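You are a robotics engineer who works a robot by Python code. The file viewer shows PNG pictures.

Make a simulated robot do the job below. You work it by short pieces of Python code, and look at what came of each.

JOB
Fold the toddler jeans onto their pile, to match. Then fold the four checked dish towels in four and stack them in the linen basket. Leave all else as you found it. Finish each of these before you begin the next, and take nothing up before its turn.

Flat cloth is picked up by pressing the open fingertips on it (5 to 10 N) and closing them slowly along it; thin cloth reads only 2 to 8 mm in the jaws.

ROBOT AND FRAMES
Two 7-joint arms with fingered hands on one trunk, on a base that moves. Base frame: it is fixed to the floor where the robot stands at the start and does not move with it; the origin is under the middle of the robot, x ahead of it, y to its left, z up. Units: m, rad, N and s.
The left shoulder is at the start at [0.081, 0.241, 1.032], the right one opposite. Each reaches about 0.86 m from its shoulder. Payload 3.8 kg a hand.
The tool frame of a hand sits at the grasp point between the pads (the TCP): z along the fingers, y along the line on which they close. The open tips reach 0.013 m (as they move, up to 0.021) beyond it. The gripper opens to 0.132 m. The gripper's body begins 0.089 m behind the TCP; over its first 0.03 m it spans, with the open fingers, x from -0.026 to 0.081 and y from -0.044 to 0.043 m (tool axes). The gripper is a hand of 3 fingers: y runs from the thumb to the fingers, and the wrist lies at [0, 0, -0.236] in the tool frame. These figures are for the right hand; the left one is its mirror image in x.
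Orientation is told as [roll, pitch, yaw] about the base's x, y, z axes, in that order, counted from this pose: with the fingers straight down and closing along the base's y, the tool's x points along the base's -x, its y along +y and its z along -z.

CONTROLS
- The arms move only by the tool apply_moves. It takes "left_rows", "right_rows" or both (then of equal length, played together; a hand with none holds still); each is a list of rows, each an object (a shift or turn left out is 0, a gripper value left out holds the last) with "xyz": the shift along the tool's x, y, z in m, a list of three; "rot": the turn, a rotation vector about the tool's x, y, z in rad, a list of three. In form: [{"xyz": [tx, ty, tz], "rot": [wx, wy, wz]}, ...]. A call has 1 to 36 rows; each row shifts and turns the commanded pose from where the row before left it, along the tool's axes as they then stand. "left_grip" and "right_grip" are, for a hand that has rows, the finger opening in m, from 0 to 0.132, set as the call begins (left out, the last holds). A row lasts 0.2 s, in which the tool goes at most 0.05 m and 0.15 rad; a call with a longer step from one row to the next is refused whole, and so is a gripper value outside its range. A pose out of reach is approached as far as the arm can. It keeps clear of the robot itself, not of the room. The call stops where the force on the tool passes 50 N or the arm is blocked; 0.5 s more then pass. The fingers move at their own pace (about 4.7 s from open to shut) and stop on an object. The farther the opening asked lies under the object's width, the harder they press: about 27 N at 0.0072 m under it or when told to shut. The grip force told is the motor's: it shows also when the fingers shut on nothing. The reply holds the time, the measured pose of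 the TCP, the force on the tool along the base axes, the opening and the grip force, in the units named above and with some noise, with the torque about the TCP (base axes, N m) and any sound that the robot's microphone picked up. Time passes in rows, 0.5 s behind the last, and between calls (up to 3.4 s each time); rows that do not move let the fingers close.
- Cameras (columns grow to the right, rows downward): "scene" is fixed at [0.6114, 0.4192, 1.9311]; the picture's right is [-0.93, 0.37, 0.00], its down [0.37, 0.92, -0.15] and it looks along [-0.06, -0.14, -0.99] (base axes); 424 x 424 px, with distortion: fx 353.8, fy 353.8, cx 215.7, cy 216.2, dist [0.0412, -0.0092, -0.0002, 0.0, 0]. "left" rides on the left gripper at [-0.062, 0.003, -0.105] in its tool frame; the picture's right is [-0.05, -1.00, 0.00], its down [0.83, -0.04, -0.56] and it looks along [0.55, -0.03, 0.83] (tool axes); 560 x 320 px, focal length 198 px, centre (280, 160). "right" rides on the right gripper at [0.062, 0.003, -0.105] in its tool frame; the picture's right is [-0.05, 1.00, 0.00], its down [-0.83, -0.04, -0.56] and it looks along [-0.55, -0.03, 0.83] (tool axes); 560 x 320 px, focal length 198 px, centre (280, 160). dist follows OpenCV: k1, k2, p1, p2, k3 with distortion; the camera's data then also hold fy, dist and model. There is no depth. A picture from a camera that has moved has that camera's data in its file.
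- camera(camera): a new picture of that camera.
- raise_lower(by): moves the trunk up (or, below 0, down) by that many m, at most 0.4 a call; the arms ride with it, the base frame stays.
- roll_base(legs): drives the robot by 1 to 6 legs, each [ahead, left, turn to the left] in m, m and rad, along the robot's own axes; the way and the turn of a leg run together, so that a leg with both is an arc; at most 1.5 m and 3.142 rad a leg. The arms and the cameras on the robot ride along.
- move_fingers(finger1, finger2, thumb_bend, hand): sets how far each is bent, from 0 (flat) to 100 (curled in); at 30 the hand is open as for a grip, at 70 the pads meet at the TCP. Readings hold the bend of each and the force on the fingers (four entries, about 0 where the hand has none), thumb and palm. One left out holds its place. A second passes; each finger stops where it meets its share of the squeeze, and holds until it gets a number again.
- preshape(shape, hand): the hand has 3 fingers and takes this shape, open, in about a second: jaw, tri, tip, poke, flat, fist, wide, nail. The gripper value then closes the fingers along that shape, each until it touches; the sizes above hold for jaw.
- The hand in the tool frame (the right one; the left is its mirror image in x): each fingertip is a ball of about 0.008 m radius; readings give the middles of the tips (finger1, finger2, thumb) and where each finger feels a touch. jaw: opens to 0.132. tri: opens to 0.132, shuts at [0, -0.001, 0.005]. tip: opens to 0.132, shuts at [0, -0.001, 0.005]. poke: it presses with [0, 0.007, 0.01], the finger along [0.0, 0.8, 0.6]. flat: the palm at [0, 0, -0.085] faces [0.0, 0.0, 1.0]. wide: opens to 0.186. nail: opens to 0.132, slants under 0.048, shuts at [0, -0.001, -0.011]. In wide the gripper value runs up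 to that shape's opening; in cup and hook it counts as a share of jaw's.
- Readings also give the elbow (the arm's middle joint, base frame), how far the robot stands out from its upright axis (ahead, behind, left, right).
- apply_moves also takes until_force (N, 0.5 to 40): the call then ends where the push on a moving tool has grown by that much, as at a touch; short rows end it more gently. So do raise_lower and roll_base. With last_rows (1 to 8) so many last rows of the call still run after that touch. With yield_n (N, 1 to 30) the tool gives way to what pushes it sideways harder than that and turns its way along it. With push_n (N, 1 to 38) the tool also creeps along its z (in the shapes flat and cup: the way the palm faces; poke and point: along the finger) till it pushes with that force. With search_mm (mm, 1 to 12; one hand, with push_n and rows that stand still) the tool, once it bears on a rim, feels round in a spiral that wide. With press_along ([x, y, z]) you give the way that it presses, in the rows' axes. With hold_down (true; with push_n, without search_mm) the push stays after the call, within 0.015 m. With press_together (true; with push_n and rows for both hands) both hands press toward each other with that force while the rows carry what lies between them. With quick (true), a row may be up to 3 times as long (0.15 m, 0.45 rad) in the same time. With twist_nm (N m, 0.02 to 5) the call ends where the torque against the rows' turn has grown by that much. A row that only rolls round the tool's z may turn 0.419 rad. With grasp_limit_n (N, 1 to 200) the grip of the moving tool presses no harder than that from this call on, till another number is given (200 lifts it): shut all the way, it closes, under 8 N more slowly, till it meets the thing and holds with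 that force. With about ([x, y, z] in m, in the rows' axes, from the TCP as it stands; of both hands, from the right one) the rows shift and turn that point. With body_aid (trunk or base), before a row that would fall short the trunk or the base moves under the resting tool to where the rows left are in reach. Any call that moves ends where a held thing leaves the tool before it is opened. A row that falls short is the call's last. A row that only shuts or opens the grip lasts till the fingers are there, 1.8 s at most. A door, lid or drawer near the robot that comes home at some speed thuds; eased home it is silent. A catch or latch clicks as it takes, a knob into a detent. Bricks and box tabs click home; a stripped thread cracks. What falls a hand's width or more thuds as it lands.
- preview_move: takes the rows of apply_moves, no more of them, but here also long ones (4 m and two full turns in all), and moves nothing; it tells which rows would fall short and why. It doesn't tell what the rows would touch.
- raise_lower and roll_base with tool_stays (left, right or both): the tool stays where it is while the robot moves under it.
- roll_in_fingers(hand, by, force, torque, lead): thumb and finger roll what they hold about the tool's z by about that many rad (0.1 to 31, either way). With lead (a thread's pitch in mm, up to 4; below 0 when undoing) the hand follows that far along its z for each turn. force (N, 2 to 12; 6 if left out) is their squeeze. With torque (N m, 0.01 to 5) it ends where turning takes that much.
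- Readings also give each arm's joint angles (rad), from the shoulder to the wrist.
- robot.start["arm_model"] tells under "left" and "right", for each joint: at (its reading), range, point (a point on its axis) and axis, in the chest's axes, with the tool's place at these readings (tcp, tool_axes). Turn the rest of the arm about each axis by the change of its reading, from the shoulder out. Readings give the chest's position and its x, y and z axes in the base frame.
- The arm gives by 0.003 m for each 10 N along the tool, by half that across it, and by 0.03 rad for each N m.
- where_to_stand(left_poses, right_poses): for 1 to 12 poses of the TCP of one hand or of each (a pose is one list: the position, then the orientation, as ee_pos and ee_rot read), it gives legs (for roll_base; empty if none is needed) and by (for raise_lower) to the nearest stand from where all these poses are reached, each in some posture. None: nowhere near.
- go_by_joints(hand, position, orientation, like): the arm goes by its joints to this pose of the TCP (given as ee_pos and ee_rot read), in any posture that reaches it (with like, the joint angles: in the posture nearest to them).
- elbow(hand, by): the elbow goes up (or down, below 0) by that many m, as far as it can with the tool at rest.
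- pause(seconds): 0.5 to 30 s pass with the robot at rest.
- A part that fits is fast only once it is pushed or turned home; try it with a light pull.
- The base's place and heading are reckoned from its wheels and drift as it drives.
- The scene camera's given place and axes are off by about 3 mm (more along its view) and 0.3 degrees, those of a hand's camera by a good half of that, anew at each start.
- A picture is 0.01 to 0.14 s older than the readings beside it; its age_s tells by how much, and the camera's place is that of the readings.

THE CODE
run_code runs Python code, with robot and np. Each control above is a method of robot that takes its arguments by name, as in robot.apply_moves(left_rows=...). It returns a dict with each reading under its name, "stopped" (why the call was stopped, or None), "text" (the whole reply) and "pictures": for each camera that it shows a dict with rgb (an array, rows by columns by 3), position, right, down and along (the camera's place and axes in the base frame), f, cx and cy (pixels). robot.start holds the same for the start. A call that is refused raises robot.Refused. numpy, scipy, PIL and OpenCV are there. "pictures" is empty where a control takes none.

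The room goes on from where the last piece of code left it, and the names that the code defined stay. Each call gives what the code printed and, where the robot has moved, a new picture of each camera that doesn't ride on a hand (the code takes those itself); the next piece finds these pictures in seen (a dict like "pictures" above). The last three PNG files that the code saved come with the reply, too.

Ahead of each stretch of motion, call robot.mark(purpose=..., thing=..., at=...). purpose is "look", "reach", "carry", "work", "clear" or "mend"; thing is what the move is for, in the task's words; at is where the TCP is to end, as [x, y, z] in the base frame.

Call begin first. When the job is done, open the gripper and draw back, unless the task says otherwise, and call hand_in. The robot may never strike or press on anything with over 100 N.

Request:
begin()

```text
The code runs in /workdir/runs/start0.
time_s: 0.0
left_ee_pos: [0.2121, 0.2151, 1.2075]
left_ee_rot: [-0.002, -0.007, 0.005]
left_contact_force: [0.0, 0.0, 0.0]
left_ft_torque: [0.0, 0.0, 0.0]
left_finger_gap: 0.132
left_finger_force: 0.0
left_shape: jaw
left_bend: [30.0, 30.0, 30.0]
left_finger forces: [0.0, 0.0, 0.1, 0.0, 0.0, 0.0]
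left_fingertips: [[-0.0114, 0.0736, 0.005], [0.0118, 0.0747, 0.0056], [0.0, -0.0757, 0.0042]]
left_joint angles: [0.822, 2.496, 0.745, 1.801, -0.29, 2.002, -0.529]
left_elbow: [0.0732, 0.434, 1.292]
right_ee_pos: [0.3728, -0.0213, 1.1345]
right_ee_rot: [-0.004, 0.0, -0.002]
right_contact_force: [0.0, 0.0, 0.0]
right_ft_torque: [0.0, 0.0, 0.0]
right_finger_gap: 0.132
right_finger_force: 0.0
right_shape: jaw
right_bend: [30.0, 30.0, 30.0]
right_finger forces: [0.0, 0.0, 0.1, 0.0, 0.0, 0.0]
right_fingertips: [[0.0116, 0.0733, 0.0052], [-0.0125, 0.0743, 0.0039], [-0.0009, -0.0746, 0.0038]]
right_joint angles: [2.787, 0.892, -1.363, 1.634, 2.323, -1.813, -0.11]
right_elbow: [0.319, -0.3011, 1.281]
trunk travel left (down, up): [-0.345, 0.137]
robot x, y, heading: [-0.0033, 0.0009, -0.001]
stands out: [0.42, 0.28, 0.51, 0.36]
chest position: [0.0477, -0.0, 1.0438]
chest axes: [[0.8704, 0.0, -0.4924], [0.0, 1.0, 0.0], [0.4924, 0.0, 0.8704]]
at 0 s; pictures: scene
```

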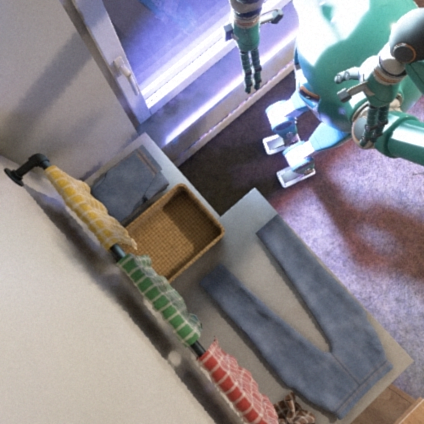

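```python
from PIL import Image
import cv2, json
print(robot.start.keys())
for k,v in robot.start.items():
    if k not in ('pictures','text'): print(k, v)
P={}
for c in ['scene','left','right']:
    r=robot.camera(camera=c)
    p=r['pictures'][c]; P[c]=p
    print(c,{k:v for k,v in p.items() if k!='rgb'})
    im=Image.fromarray(p['rgb']); s=3 if c=='scene' else 2
    im.resize((im.width*s,im.height*s),Image.LANCZOS).save(f'{c}.png')
```

```text
dict_keys(['stopped', 'text', 'time_s', 'left_ee_pos', 'left_ee_rot', 'left_contact_force', 'left_ft_torque', 'left_finger_gap', 'left_finger_force', 'left_shape', 'left_bend', 'left_finger forces', 'left_fingertips', 'left_joint angles', 'left_elbow', 'right_ee_pos', 'right_ee_rot', 'right_contact_force', 'right_ft_torque', 'right_finger_gap', 'right_finger_force', 'right_shape', 'right_bend', 'right_finger forces', 'right_fingertips', 'right_joint angles', 'right_elbow', 'trunk travel left (down, up)', 'robot x, y, heading', 'stands out', 'chest position', 'chest axes', 'pictures', 'arm_model'])
stopped None
time_s 0.0
left_ee_pos [0.2121, 0.2151, 1.2075]
left_ee_rot [-0.002, -0.007, 0.005]
left_contact_force [0.0, 0.0, 0.0]
left_ft_torque [0.0, 0.0, 0.0]
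left_finger_gap 0.132
left_finger_force 0.0
left_shape jaw
left_bend [30.0, 30.0, 30.0]
left_finger forces [0.0, 0.0, 0.1, 0.0, 0.0, 0.0]
left_fingertips [[-0.0114, 0.0736, 0.005], [0.0118, 0.0747, 0.0056], [0.0, -0.0757, 0.0042]]
left_joint angles [0.822, 2.496, 0.745, 1.801, -0.29, 2.002, -0.529]
left_elbow [0.0732, 0.434, 1.292]
right_ee_pos [0.3728, -0.0213, 1.1345]
right_ee_rot [-0.004, 0.0, -0.002]
right_contact_force [0.0, 0.0, 0.0]
right_ft_torque [0.0, 0.0, 0.0]
right_finger_gap 0.132
right_finger_force 0.0
right_shape jaw
right_bend [30.0, 30.0, 30.0]
right_finger forces [0.0, 0.0, 0.1, 0.0, 0.0, 0.0]
right_fingertips [[0.0116, 0.0733, 0.0052], [-0.0125, 0.0743, 0.0039], [-0.0009, -0.0746, 0.0038]]
right_joint angles [2.787, 0.892, -1.363, 1.634, 2.323, -1.813, -0.11]
right_elbow [0.319, -0.3011, 1.281]
trunk travel left (down, up) [-0.345, 0.137]
robot x, y, heading [-0.0033, 0.0009, -0.001]
stands out [0.42, 0.28, 0.51, 0.36]
chest position [0.0477, -0.0, 1.0438]
chest axes [[0.8704, 0.0, -0.4924], [0.0, 1.0, 0.0], [0.4924, 0.0, 0.8704]]
arm_model {'left': {'at': [0.82275, 2.49634, 0.74578, 1.80031, -0.29007, 2.00119, -0.52796], 'range': [[-1.15192, 2.96706], [-0.40143, 2.56563], [-2.56563, 2.56563], [0.03491, 2.51327], [-2.86234, 2.86234], [-2.00713, 2.00713], [-3.00197, 3.00197]], 'point': [[0.02, 0.1739, 0.0], [0.035, 0.241, 0.0062], [-0.0066, 0.3045, 0.0662], [-0.1006, 0.4335, 0.2285], [-0.094, 0.3736, 0.3079], [-0.0552, 0.2154, 0.428], [-0.0278, 0.2153, 0.3803]], 'axis': [[0.0, -0.9553, -0.2955], [0.6803, -0.2166, 0.7002], [0.4292, -0.6567, -0.6201], [0.8981, 0.3836, 0.2153], [-0.1916, 0.7817, -0.5935], [0.7473, 0.5082, 0.4281], [-0.4983, 0.0023, 0.867]], 'slides': [False, False, False, False, False, False, False], 'tcp': [0.0625, 0.2149, 0.2231], 'tool_axes':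 [[-0.867, -0.0052, -0.4983], [-0.0033, 1.0, -0.0046], [0.4983, -0.0023, -0.867]]}, 'right': {'at': [2.78712, 0.89151, -1.36328, 1.63276, 2.32373, -1.81357, -0.11065], 'range': [[-1.15192, 2.96706], [-0.40143, 2.56563], [-2.56563, 2.56563], [0.03491, 2.51327], [-2.86234, 2.86234], [-2.00713, 2.00713], [-3.00197, 3.00197]], 'point': [[0.02, -0.1739, 0.0], [0.0271, -0.2312, 0.0378], [0.0549, -0.2605, 0.1256], [0.1198, -0.3007, 0.3401], [0.1263, -0.216, 0.3922], [0.1219, -0.0207, 0.4449], [0.149, -0.0208, 0.397]], 'axis': [[0.0, -0.9553, 0.2955], [0.9379, -0.1026, -0.3315], [0.2881, -0.3026, 0.9085], [-0.9576, -0.0948, 0.272], [-0.0217, 0.9653, 0.2602], [0.8644, -0.1126, 0.49], [0.4928, -0.0034, -0.8702]], 'slides': [False, False, False, False, False, False, False], 'tcp': [0.2383, -0.0215, 0.2392], 'tool_axes': [[-0.8702, 0.0021, -0.4928], [0.0035, 1.0, -0.0019], [0.4928, -0.0034, -0.8702]]}}
scene {'position': array([0.6114, 0.4192, 1.9311]), 'right': array([-0.927 ,  0.3749,  0.    ]), 'down': array([ 0.3708,  0.9168, -0.1482]), 'along': array([-0.0556, -0.1374, -0.989 ]), 'f': 353.8, 'cx': 215.7, 'cy': 216.2, 'fy': 353.8, 'dist': array([ 0.0412, -0.0092, -0.0002,  0.    ,  0.    ]), 'model': 'radial', 'age_s': 0.076}
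left {'position': array([0.2734, 0.218 , 1.3125]), 'right': array([ 0.0576, -0.9984,  0.0026]), 'down': array([-0.834 , -0.0467,  0.5496]), 'along': array([-0.5486, -0.0338, -0.8354]), 'f': 198.1, 'cx': 280.0, 'cy': 160.0, 'age_s': 0.037}
right {'position': array([ 0.3118, -0.0176,  1.2397]), 'right': array([ 0.0536,  0.9986, -0.0033]), 'down': array([ 0.8302, -0.0428,  0.5558]), 'along': array([ 0.5548, -0.0326, -0.8313]), 'f': 198.1, 'cx': 280.0, 'cy': 160.0, 'age_s': 0.048}
at 0 s; pictures: scene.png, left.png, right.png
```

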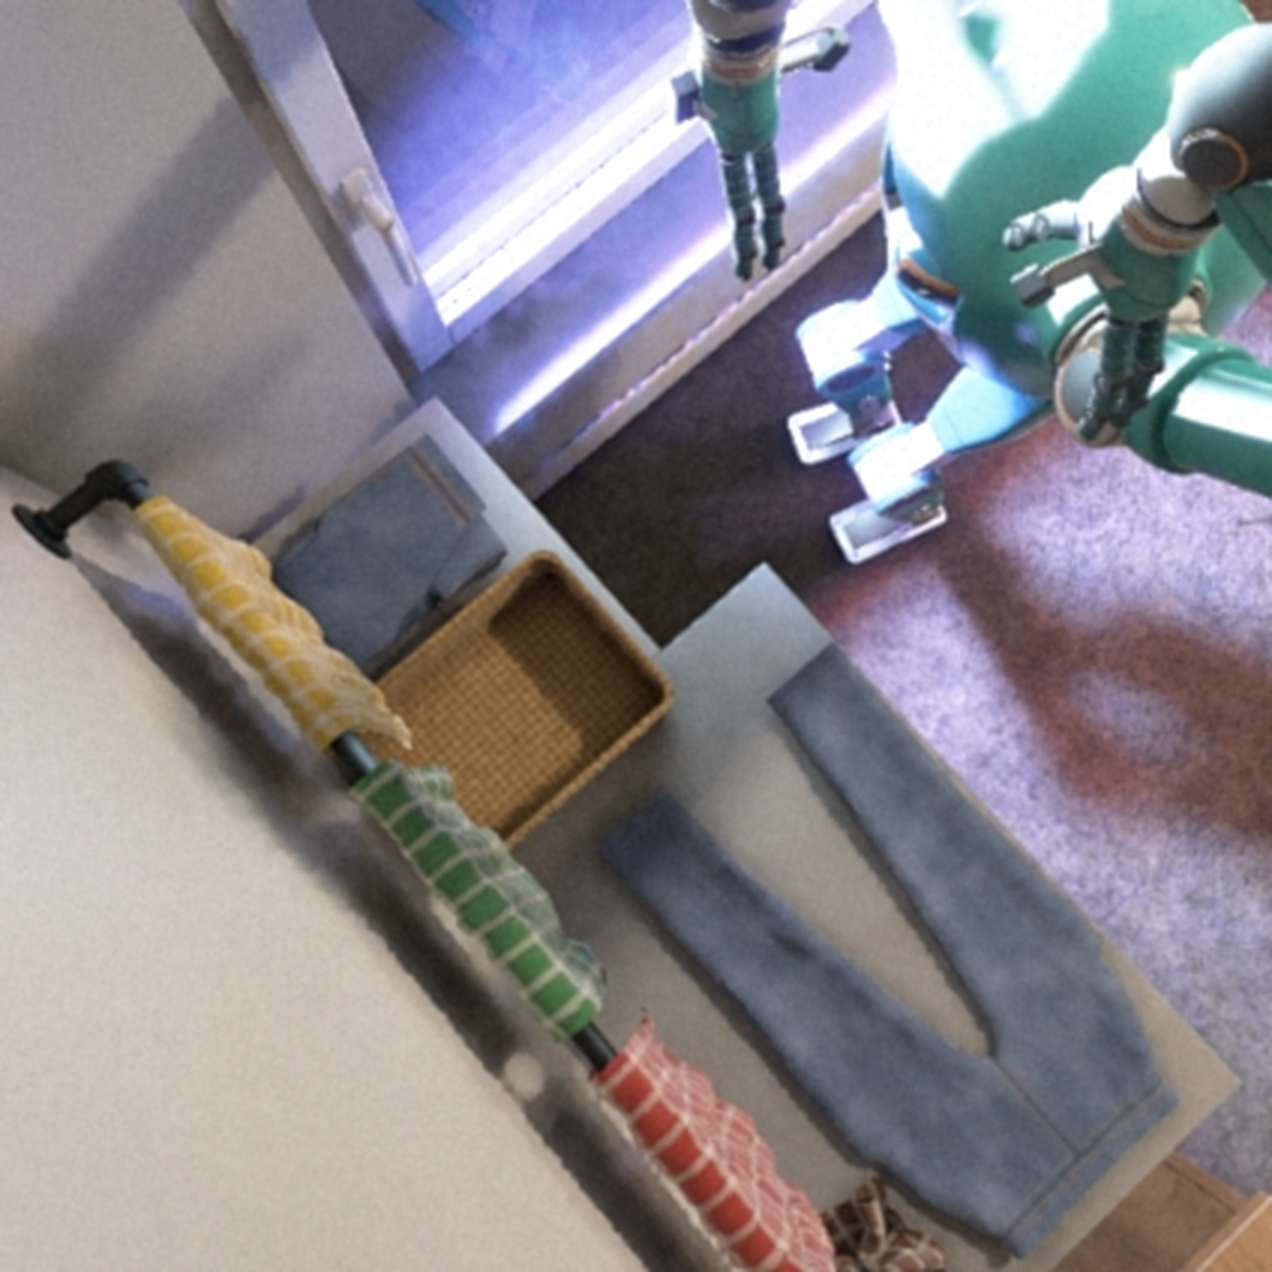

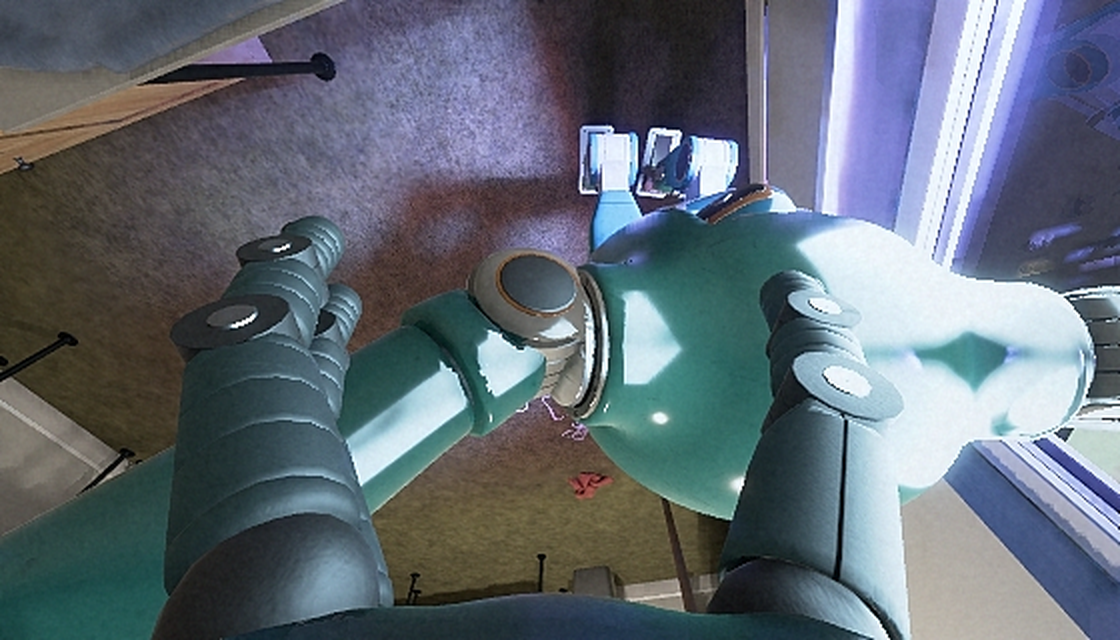

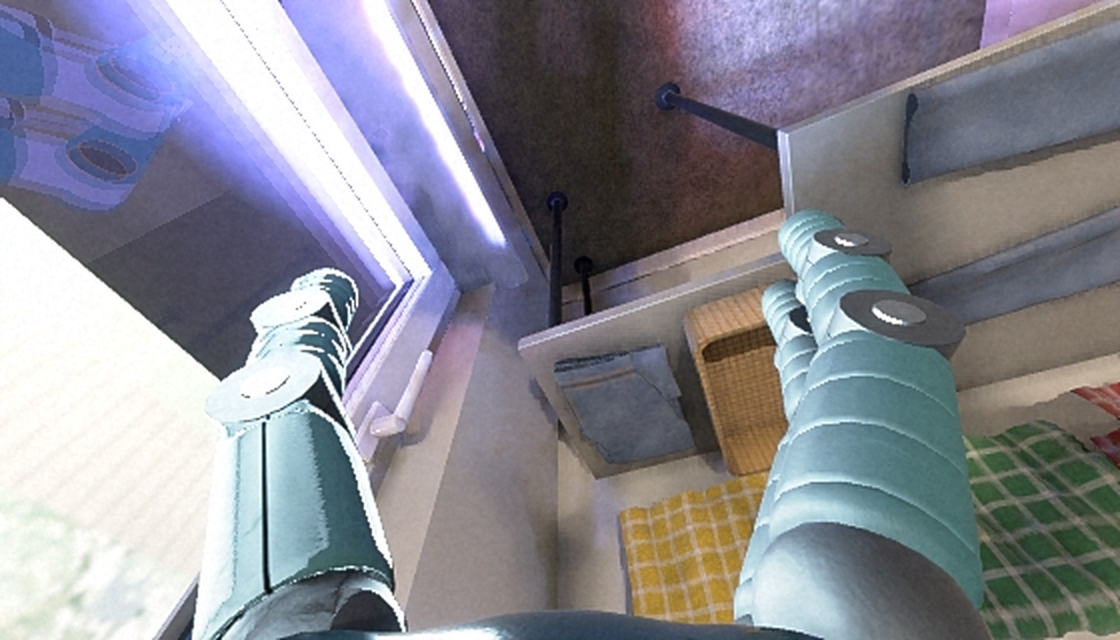

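```python
def ray(p,u,v):
    x=(u-p['cx'])/p['f']; y=(v-p['cy'])/p.get('fy',p['f'])
    if 'dist' in p and p['dist'] is not None:
        K=np.array([[p['f'],0,p['cx']],[0,p.get('fy',p['f']),p['cy']],[0,0,1]])
        x,y=cv2.undistortPoints(np.array([[[u,v]]],float),K,np.array(p['dist'],float))[0,0]
    d=np.array(p['right'])*x+np.array(p['down'])*y+np.array(p['along'])
    return np.array(p['position'],float),d/np.linalg.norm(d)
def onz(p,u,v,z):
    o,d=ray(p,u,v); return o+d*(z-o[2])/d[2]
def proj(p,X):
    X=np.atleast_2d(np.array(X,float))-np.array(p['position'])
    z=X@np.array(p['along']); x=X@np.array(p['right'])/z; y=X@np.array(p['down'])/z
    if 'dist' in p and p['dist'] is not None:
        k1,k2,p1,p2,k3=p['dist']; r2=x*x+y*y; f=1+k1*r2+k2*r2*r2+k3*r2**3
        x,y=x*f+2*p1*x*y+p2*(r2+2*x*x), y*f+p1*(r2+2*y*y)+2*p2*x*y
    return np.stack([p['cx']+p['f']*x,p['cy']+p.get('fy',p['f'])*y],-1)
def tri(*obs):
    A=np.zeros((3,3));b=np.zeros(3);R=[]
    for p,u,v in obs:
        o,d=ray(p,u,v);M=np.eye(3)-np.outer(d,d);A+=M;b+=M@o;R.append((o,M))
    X=np.linalg.solve(A,b)
    return X,[float(np.linalg.norm(M@(X-o))) for o,M in R]
np.set_printoptions(precision=4,suppress=True)
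S=P['scene'];Rr=P['right'];L=P['left']
def s3(u,v): return (S,(u+.5)/3-.5,(v+.5)/3-.5)
def r2(u,v): return (Rr,(u+.5)/2-.5,(v+.5)/2-.5)
print('table corner',tri(s3(765,563),r2(780,133)))
print('side table corner',tri(s3(437,398),r2(519,342)))
print('jeans hem near',tri(s3(833,644),r2(912,95)))
print('jeans hem near in',tri(s3(768,700),r2(906,183)))
print('basket corner',tri(s3(545,550),r2(688,312)))
print('pile corner',tri(s3(428,436),r2(553,362)))
print('pile corner2',tri(s3(509,552),r2(666,348)))
print('handle end',tri(s3(413,282),r2(427,353)))
def crop(p,box,s,name):
    im=Image.fromarray(p['rgb']).crop(box); im.resize((im.width*s,im.height*s),Image.BICUBIC).save(name)
crop(S,(70,120,240,290),7,'a.png')
crop(Rr,(250,140,400,260),8,'b.png')
crop(S,(190,180,424,424),5,'c.png')
```

```text
table corner (array([0.3911, 0.215 , 0.7715]), [0.002979195054281946, 0.0029791950542819834])
side table corner (array([ 0.6603, -0.1003,  0.771 ]), [0.0010954511901056449, 0.0010954511901056444])
jeans hem near (array([0.3605, 0.3291, 0.7869]), [0.0026380286364142483, 0.0026380286364142505])
jeans hem near in (array([0.4488, 0.3593, 0.7868]), [0.0014214411508721551, 0.0014214411508721395])
basket corner (array([0.6049, 0.1259, 0.8041]), [0.0090319529535087, 0.009031952953508756])
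pile corner (array([ 0.6837, -0.0518,  0.7928]), [0.002112585716757635, 0.00211258571675762])
pile corner2 (array([0.6486, 0.1075, 0.812 ]), [0.0013341650844933138, 0.0013341650844934162])
handle end (array([ 0.6362, -0.2167,  0.8184]), [0.000868487756192046, 0.0008684877561919639])
at 0 s; pictures: a.png, b.png, c.png
```

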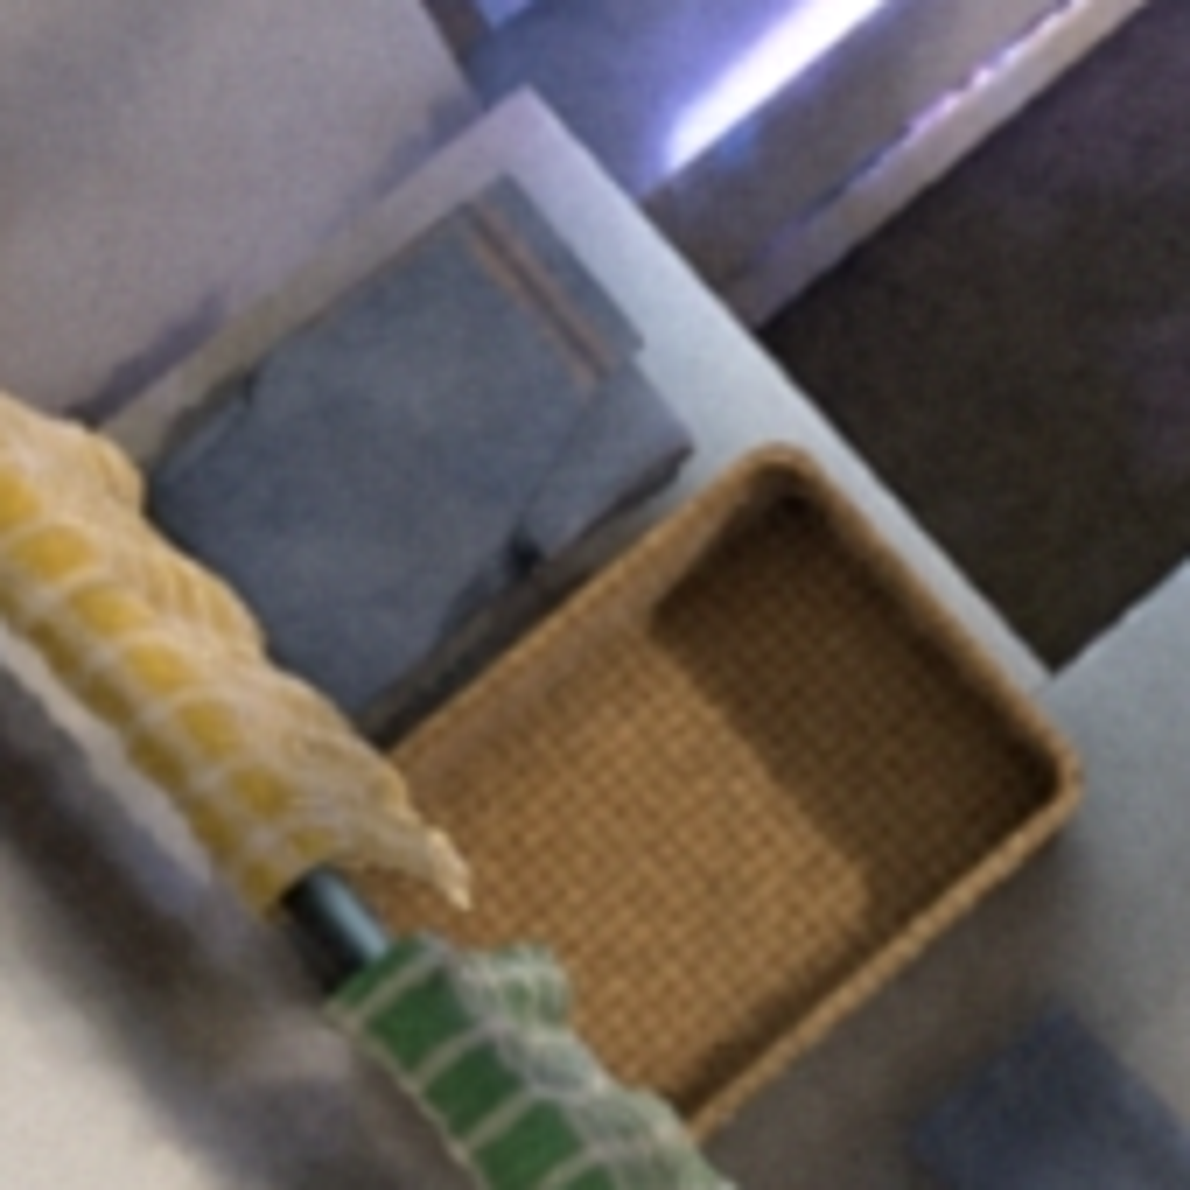

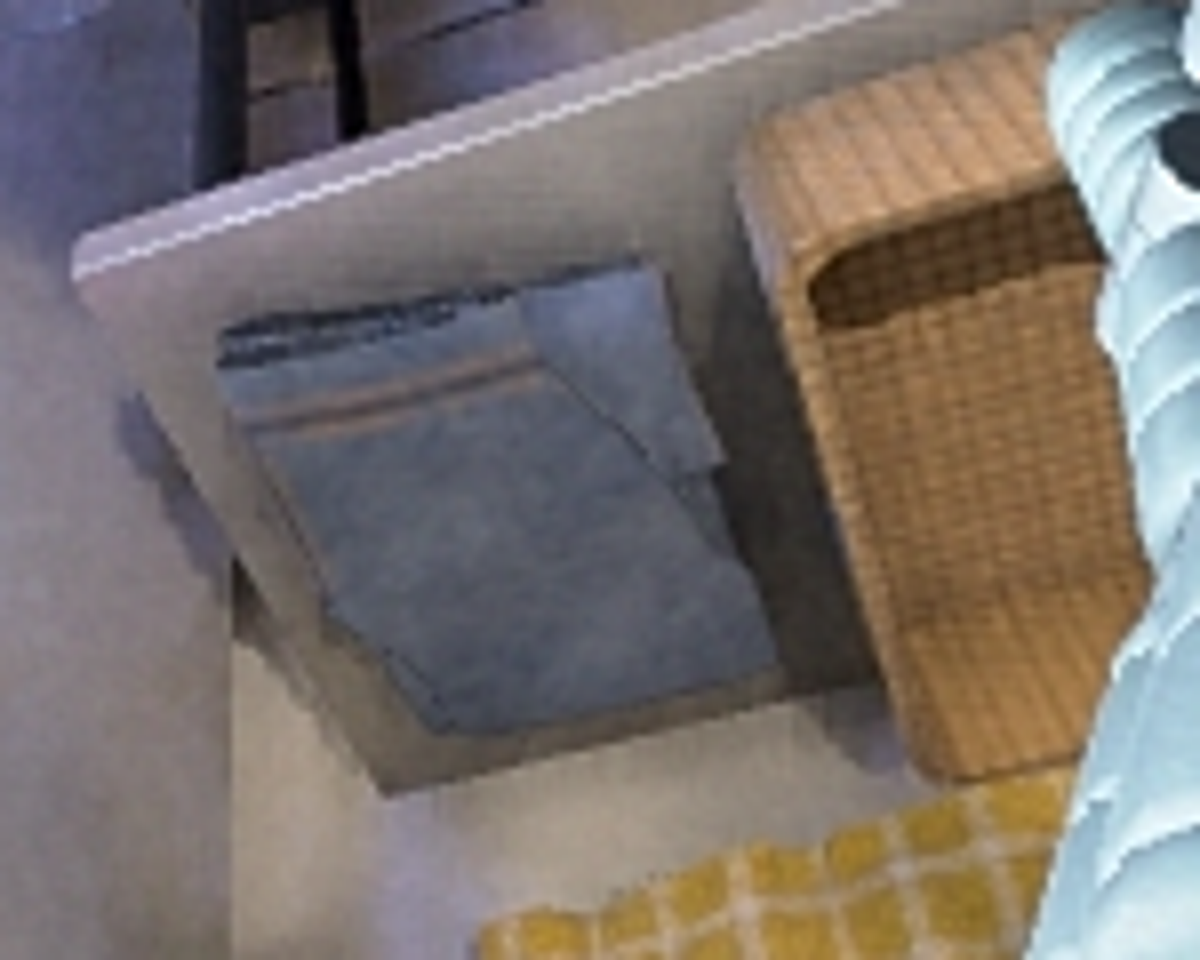

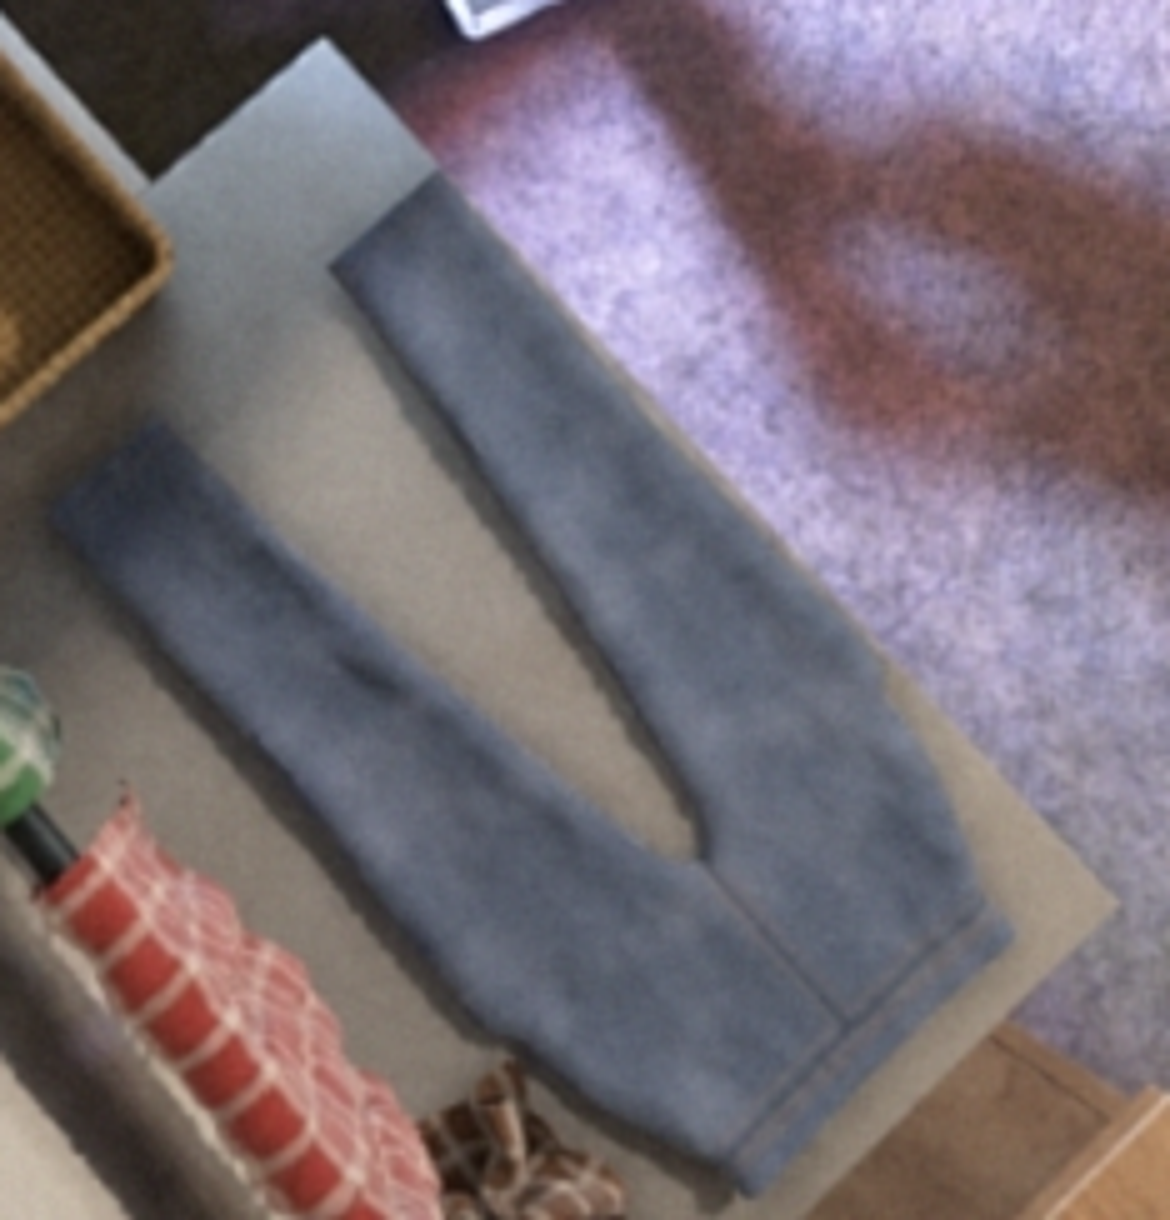

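```python
ZT=0.775
pts={'c1':(765,563),'c2':(1240,1083),'c3':(437,398),'c4':(660,652),'e1':(1040,1268),'e2':(245,535)}
W={k:onz(*s3(*v),ZT) for k,v in pts.items()}
for k in W: print(k,W[k])
d=W['c2']-W['c1']; print(np.linalg.norm(d),np.degrees(np.arctan2(d[1],d[0])))
d=W['c4']-W['c3']; print(np.linalg.norm(d),np.degrees(np.arctan2(d[1],d[0])))
d=W['c4']-W['c1']; print(np.linalg.norm(d),np.degrees(np.arctan2(d[1],d[0])))
d=W['e1']-W['c2']; print(np.linalg.norm(d),np.degrees(np.arctan2(d[1],d[0])))
d=W['e2']-W['c3']; print(np.linalg.norm(d),np.degrees(np.arctan2(d[1],d[0])))
```

```text
c1 [0.3891 0.217  0.775 ]
c2 [0.1538 0.9004 0.775 ]
c3 [ 0.6605 -0.0996  0.775 ]
c4 [0.5353 0.266  0.775 ]
e1 [0.4179 0.9835 0.775 ]
e2 [ 0.9138 -0.029   0.775 ]
0.7227800526892343 109.00004586813998
0.38644296359436814 108.90694463730088
0.15415379338617613 18.532657505189192
0.2768990206485963 17.4599366542205
0.26296027427592483 15.576911338097613
at 0 s; pictures: none, as the robot has not moved
```

```python
TH=np.radians(19.0)
RT=np.array([[np.cos(TH),-np.sin(TH),0],[np.sin(TH),np.cos(TH),0],[0,0,1]])
def T2B(x): return np.array(x,float)@RT.T
def B2T(x): return np.array(x,float)@RT
from PIL import ImageDraw
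def ortho(p,z,ar=(0.35,1.05),br=(-0.4,0.9),res=0.001,name='o.png',grid=0.05,marks=(),gain=1.0):
    # up = +a, left = +b
    A=np.arange(ar[1],ar[0],-res);B=np.arange(br[1],br[0],-res)
    bb,aa=np.meshgrid(B,A)
    X=T2B(np.stack([aa.ravel(),bb.ravel(),np.full(aa.size,z)],-1))
    uv=proj(p,X); front=((X-np.array(p['position']))@np.array(p['along']))>0.01
    uv[~front]=-100
    uv=uv.reshape(aa.shape+(2,)).astype(np.float32)
    im=cv2.remap(p['rgb'],uv[...,0],uv[...,1],cv2.INTER_CUBIC)
    if gain!=1: im=np.clip(im.astype(float)*gain,0,255).astype(np.uint8)
    raw=im.copy()
    I=Image.fromarray(im);D=ImageDraw.Draw(I,'RGBA')
    if grid:
        for a in np.arange(np.ceil(ar[0]/grid)*grid,ar[1],grid):
            y=(ar[1]-a)/res;D.line([(0,y),(I.width,y)],fill=(255,255,0,70));D.text((2,y-11),f'{a:.2f}',fill=(255,255,0,255))
        for b in np.arange(np.ceil(br[0]/grid)*grid,br[1],grid):
            x=(br[1]-b)/res;D.line([(x,0),(x,I.height)],fill=(255,255,0,70));D.text((x+2,2),f'{b:.2f}',fill=(255,255,0,255))
    for m in marks:
        x=(br[1]-m[1])/res;y=(ar[1]-m[0])/res;D.ellipse([x-3,y-3,x+3,y+3],outline=(255,0,0,255))
    if name: I.save(name)
    return raw
def avg(c,n=8):
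    ps=[robot.camera(camera=c)['pictures'][c] for i in range(n)]
    p=dict(ps[-1]);p['rgb']=np.mean([q['rgb'].astype(float) for q in ps],0).round().astype(np.uint8);return p
S0=avg('scene',10);R0=avg('right',6);L0=avg('left',6)
_=ortho(S0,0.78,name='a.png',gain=1.3)
_=ortho(R0,0.78,name='b.png',gain=1.3)
_=ortho(S0,0.80,ar=(0.55,0.95),br=(-0.35,0.15),res=0.0005,name='c.png',gain=1.4)
print(robot.camera(camera='scene')['time_s'])
```

```text
Traceback (most recent call last):
  File "code4", line 35, in <module>
    print(robot.camera(camera='scene')['time_s'])
          ~~~~~~~~~~~~~~~~~~~~~~~~~~~~^^^^^^^^^^
KeyError: 'time_s'
at 0 s; pictures: a.png, b.png, c.png
```

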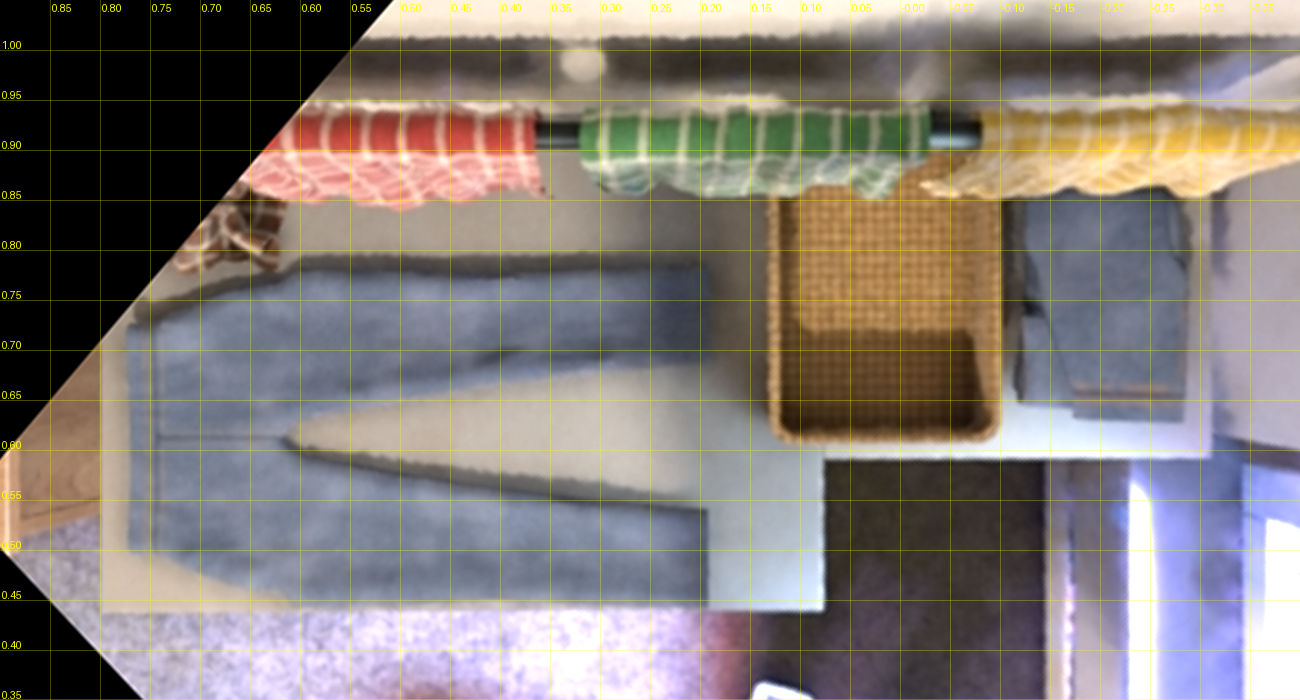

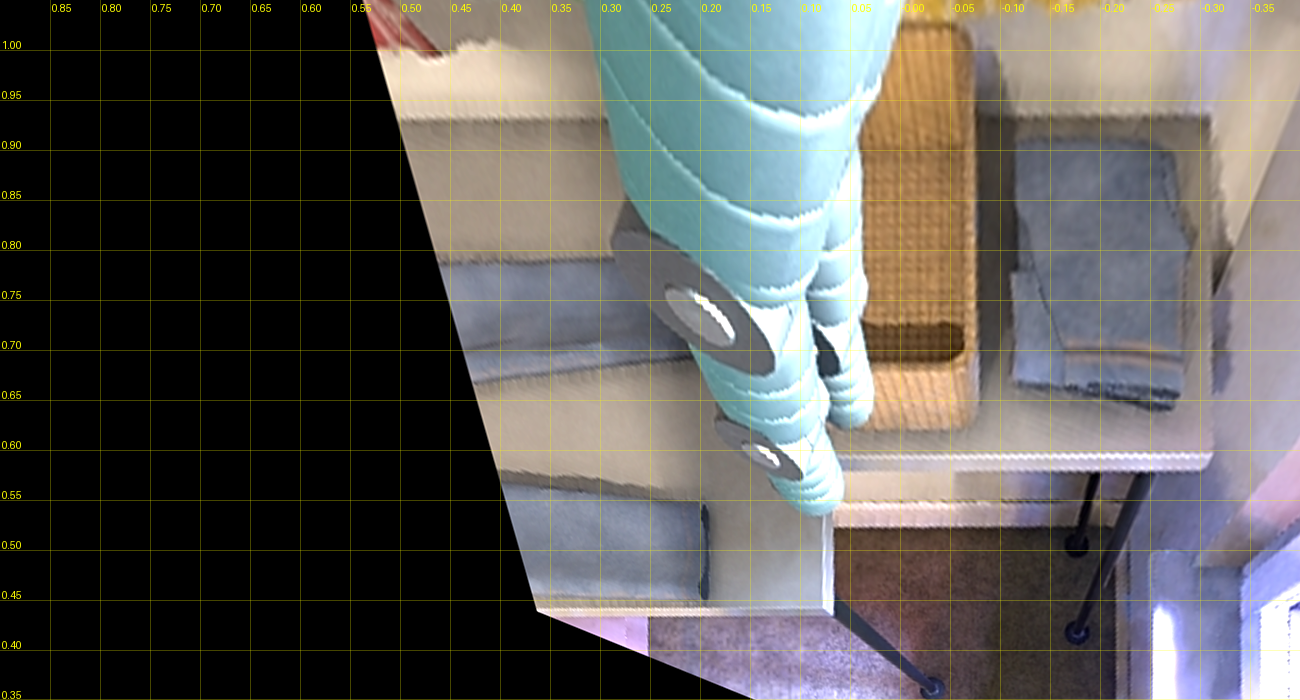

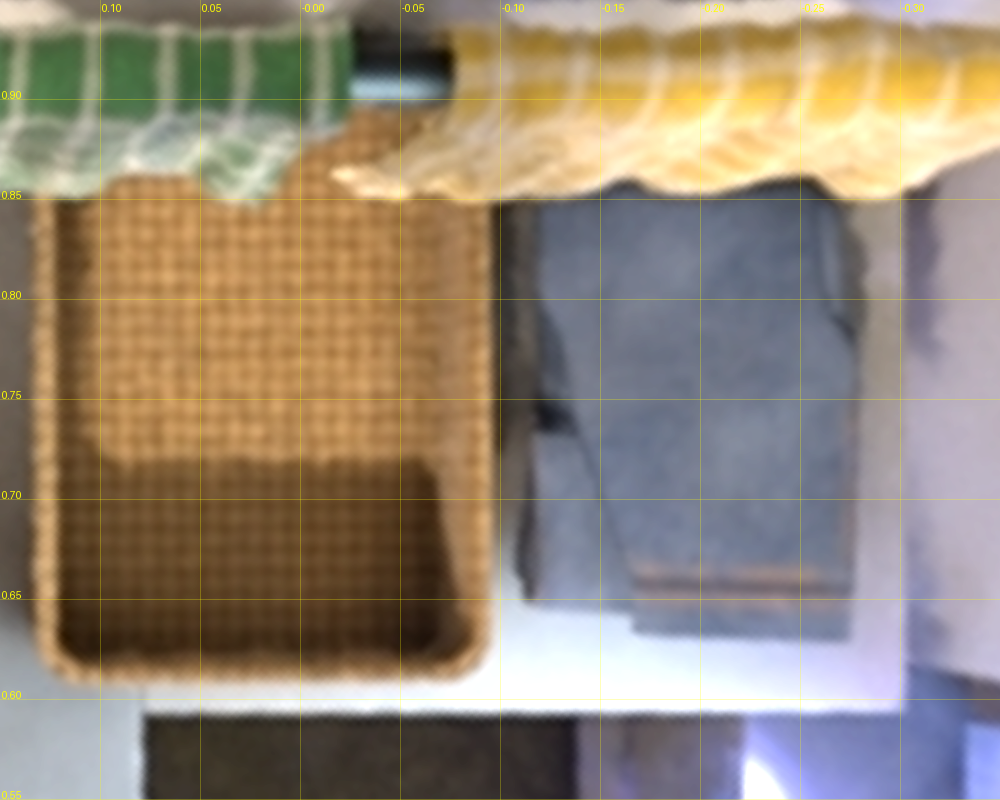

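```python
def show(p,box,s,name,gain=1.0,step=10,pts=None):
    im=Image.fromarray(np.clip(p['rgb'].astype(float)*gain,0,255).astype(np.uint8)).crop(box); im=im.resize((im.width*s,im.height*s),Image.BICUBIC)
    D=ImageDraw.Draw(im,'RGBA')
    if step:
        for u in range((box[0]//step+1)*step,box[2],step):
            x=(u-box[0]+.5)*s;D.line([(x,0),(x,6)],fill=(255,255,0,255));D.text((x+1,6),str(u),fill=(255,255,0,255))
        for v in range((box[1]//step+1)*step,box[3],step):
            y=(v-box[1]+.5)*s;D.line([(0,y),(6,y)],fill=(255,255,0,255));D.text((8,y-5),str(v),fill=(255,255,0,255))
    if pts is not None:
        for u,v in proj(p,T2B(pts)):
            x=(u-box[0]+.5)*s;y=(v-box[1]+.5)*s;D.ellipse([x-3,y-3,x+3,y+3],outline=(255,0,0,255))
    im.save(name)
show(S0,(0,130,230,380),5,'a.png',1.2)
show(R0,(240,130,560,320),4,'b.png',1.3)
show(R0,(265,160,360,250),12,'c.png',1.5)
```

```text
at 0 s; pictures: a.png, b.png, c.png
```

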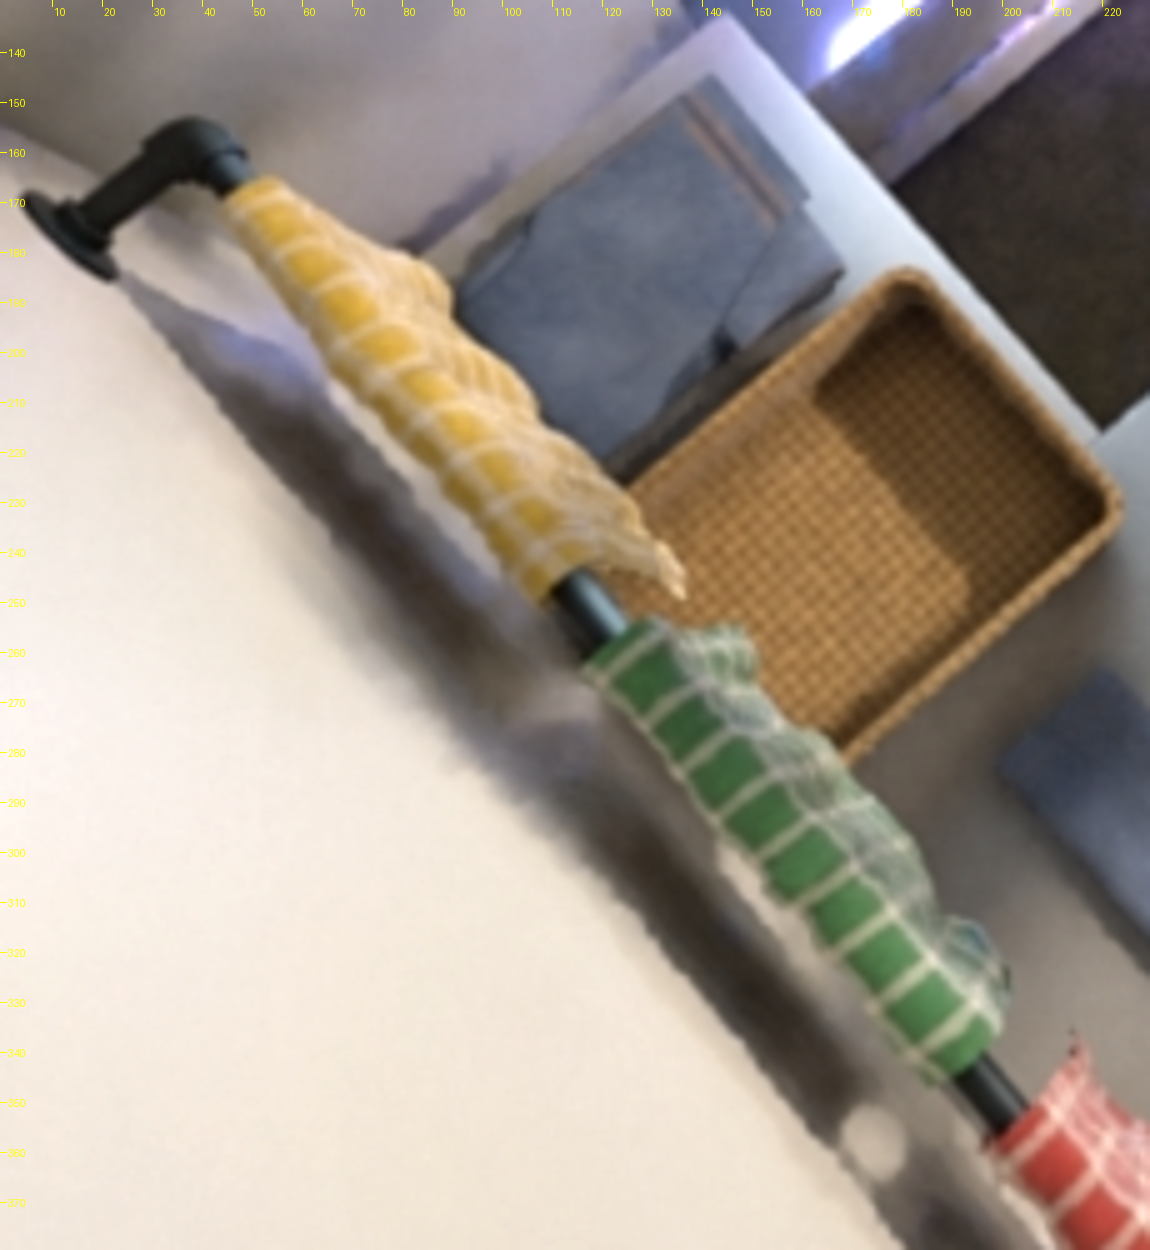

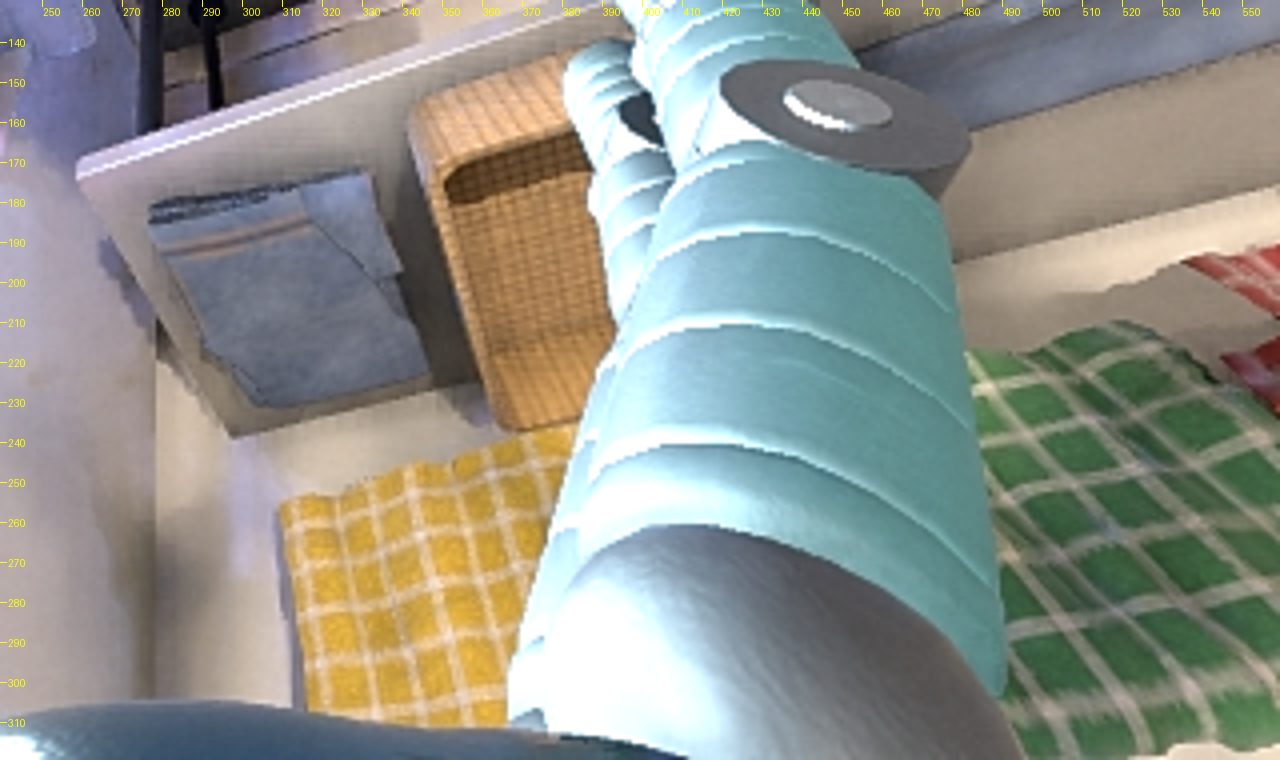

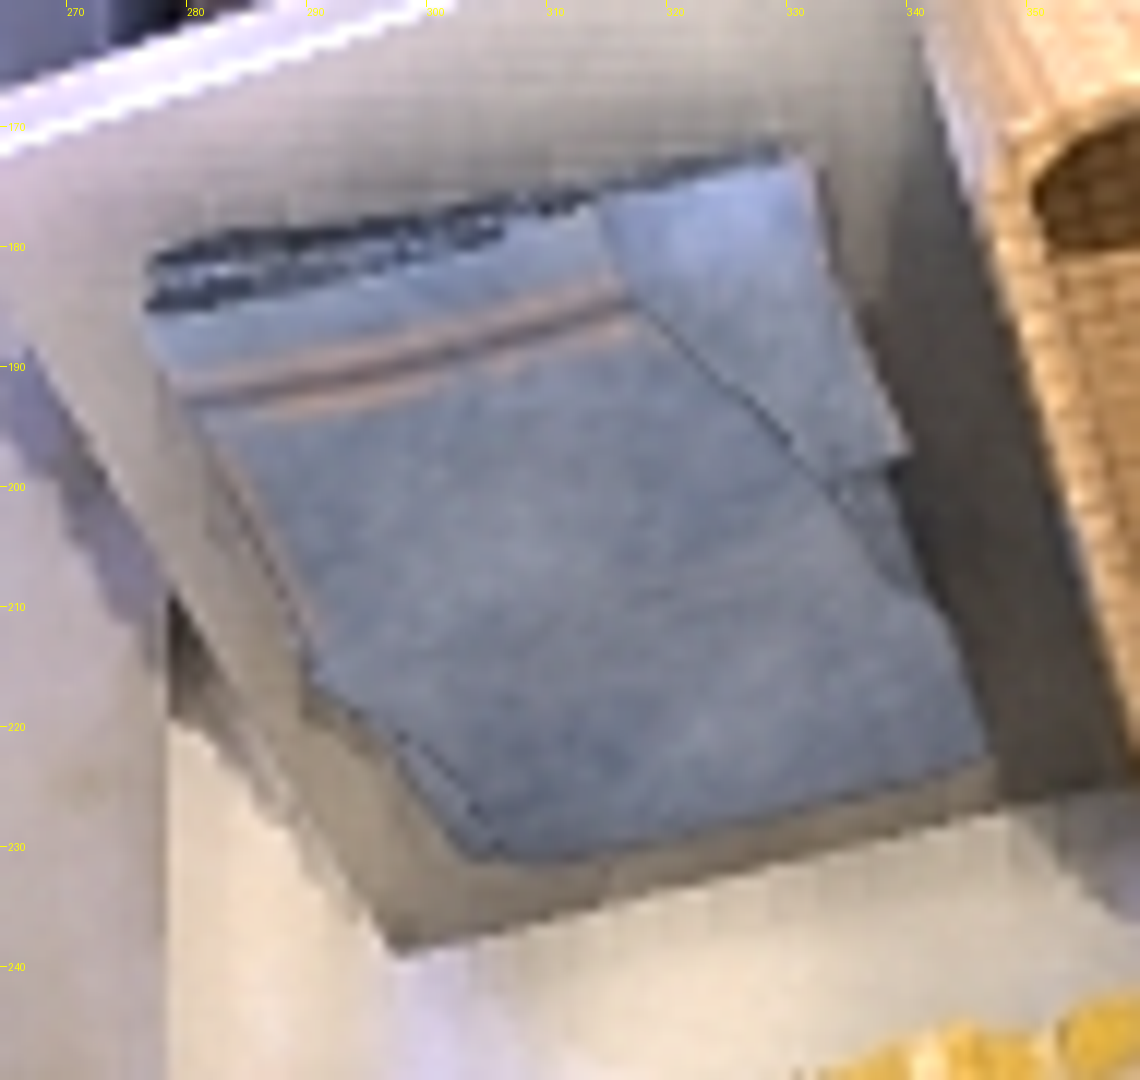

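```python
def tt(name,s,r,S_=None,R_=None):
    X,e=tri((S_ or S0,*s),(R_ or R0,*r)); print(name,B2T(X),round(e[0],4)); return B2T(X)
tt('waist R',(142,144.5),(276.5,185.5));tt('waist L',(161,168.5),(314,176.5))
tt('2nd nearL',(168.5,183.5),(331.5,173));tt('2nd farL',(147.5,198.5),(340.5,197))
tt('crotch',(105.5,171),(290.5,216));tt('farR',(91,189),(304,231));tt('farL',(120,222),(347,222.5))
tt('stitchL',(154,173.5),(317.5,184.5));tt('stitchR',(135.5,150),(280,193))
tt('basket rim NR',(180,184),(349.5,171))
tt('yellow low R',(84,181),(310,254))
tt('green low L',(200,322),(520,209))
tt('red low R',(214.5,338),(545,218))
tt('red low R',(214.5,338),(535,195))
tt('table corner',(254.7,187.3),(389.8,66.5));tt('side corner',(145.3,132.3),(259.3,173))
for uv in [(297,238.5),(347,227),(480,195),(559,176)]: print(B2T(onz(R0,*uv,0.775)))
# floor things
for uv in [(333.5,48.5),(278,101),(292,133),(270,105),(207,0)]: print('floor',B2T(onz(R0,*uv,0.0)))
for uv in [(161,33),(374,0),(374,90),(35,170),(62,227),(2,181),(270,279),(207,287),(295,243),(288,215)]: print('floorL',B2T(onz(L0,*uv,0.0)))
```

```text
waist R [ 0.6308 -0.2686  0.8115] 0.0004
waist L [ 0.6358 -0.1617  0.8167] 0.0015
2nd nearL [ 0.6494 -0.1126  0.8064] 0.0007
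2nd farL [ 0.7316 -0.1119  0.8233] 0.0016
crotch [ 0.7776 -0.2805  0.8015] 0.0002
farR [ 0.8488 -0.2585  0.8159] 0.0007
farL [ 0.8454 -0.1135  0.8253] 0.0023
stitchL [ 0.6636 -0.1613  0.821 ] 0.0024
stitchR [ 0.659  -0.2683  0.8137] 0.0015
basket rim NR [ 0.6249 -0.0731  0.8501] 0.0021
yellow low R [ 0.8379 -0.249   0.9082] 0.0031
green low L [0.8424 0.2788 0.9072] 0.0009
red low R [0.8459 0.3209 0.9338] 0.0152
red low R [0.8453 0.3392 0.8772] 0.0022
table corner [0.4399 0.0759 0.7723] 0.0032
side corner [ 0.5926 -0.3076  0.7804] 0.0005
[ 0.9365 -0.312   0.775 ]
[ 0.9394 -0.1204  0.775 ]
[0.9388 0.3042 0.775 ]
[0.9385 0.5096 0.775 ]
floor [0.4856 0.1133 0.    ]
floor [ 0.638  -0.2777  0.    ]
floor [ 0.8789 -0.2725  0.    ]
floor [ 0.6425 -0.3345  0.    ]
floor [ 0.0494 -0.4108  0.    ]
floorL [0.4929 0.7563 0.    ]
floorL [ 0.3203 -0.39    0.    ]
floorL [-0.148  -0.3813  0.    ]
floorL [-0.0519  2.3003  0.    ]
floorL [-0.6841  2.6984  0.    ]
floorL [-0.0659  2.6753  0.    ]
floorL [-2.2647  0.9789  0.    ]
floorL [-2.2339  1.8721 -0.    ]
floorL [-1.5949  0.4838  0.    ]
floorL [-1.1389  0.4457  0.    ]
at 0 s; pictures: none, as the robot has not moved
```

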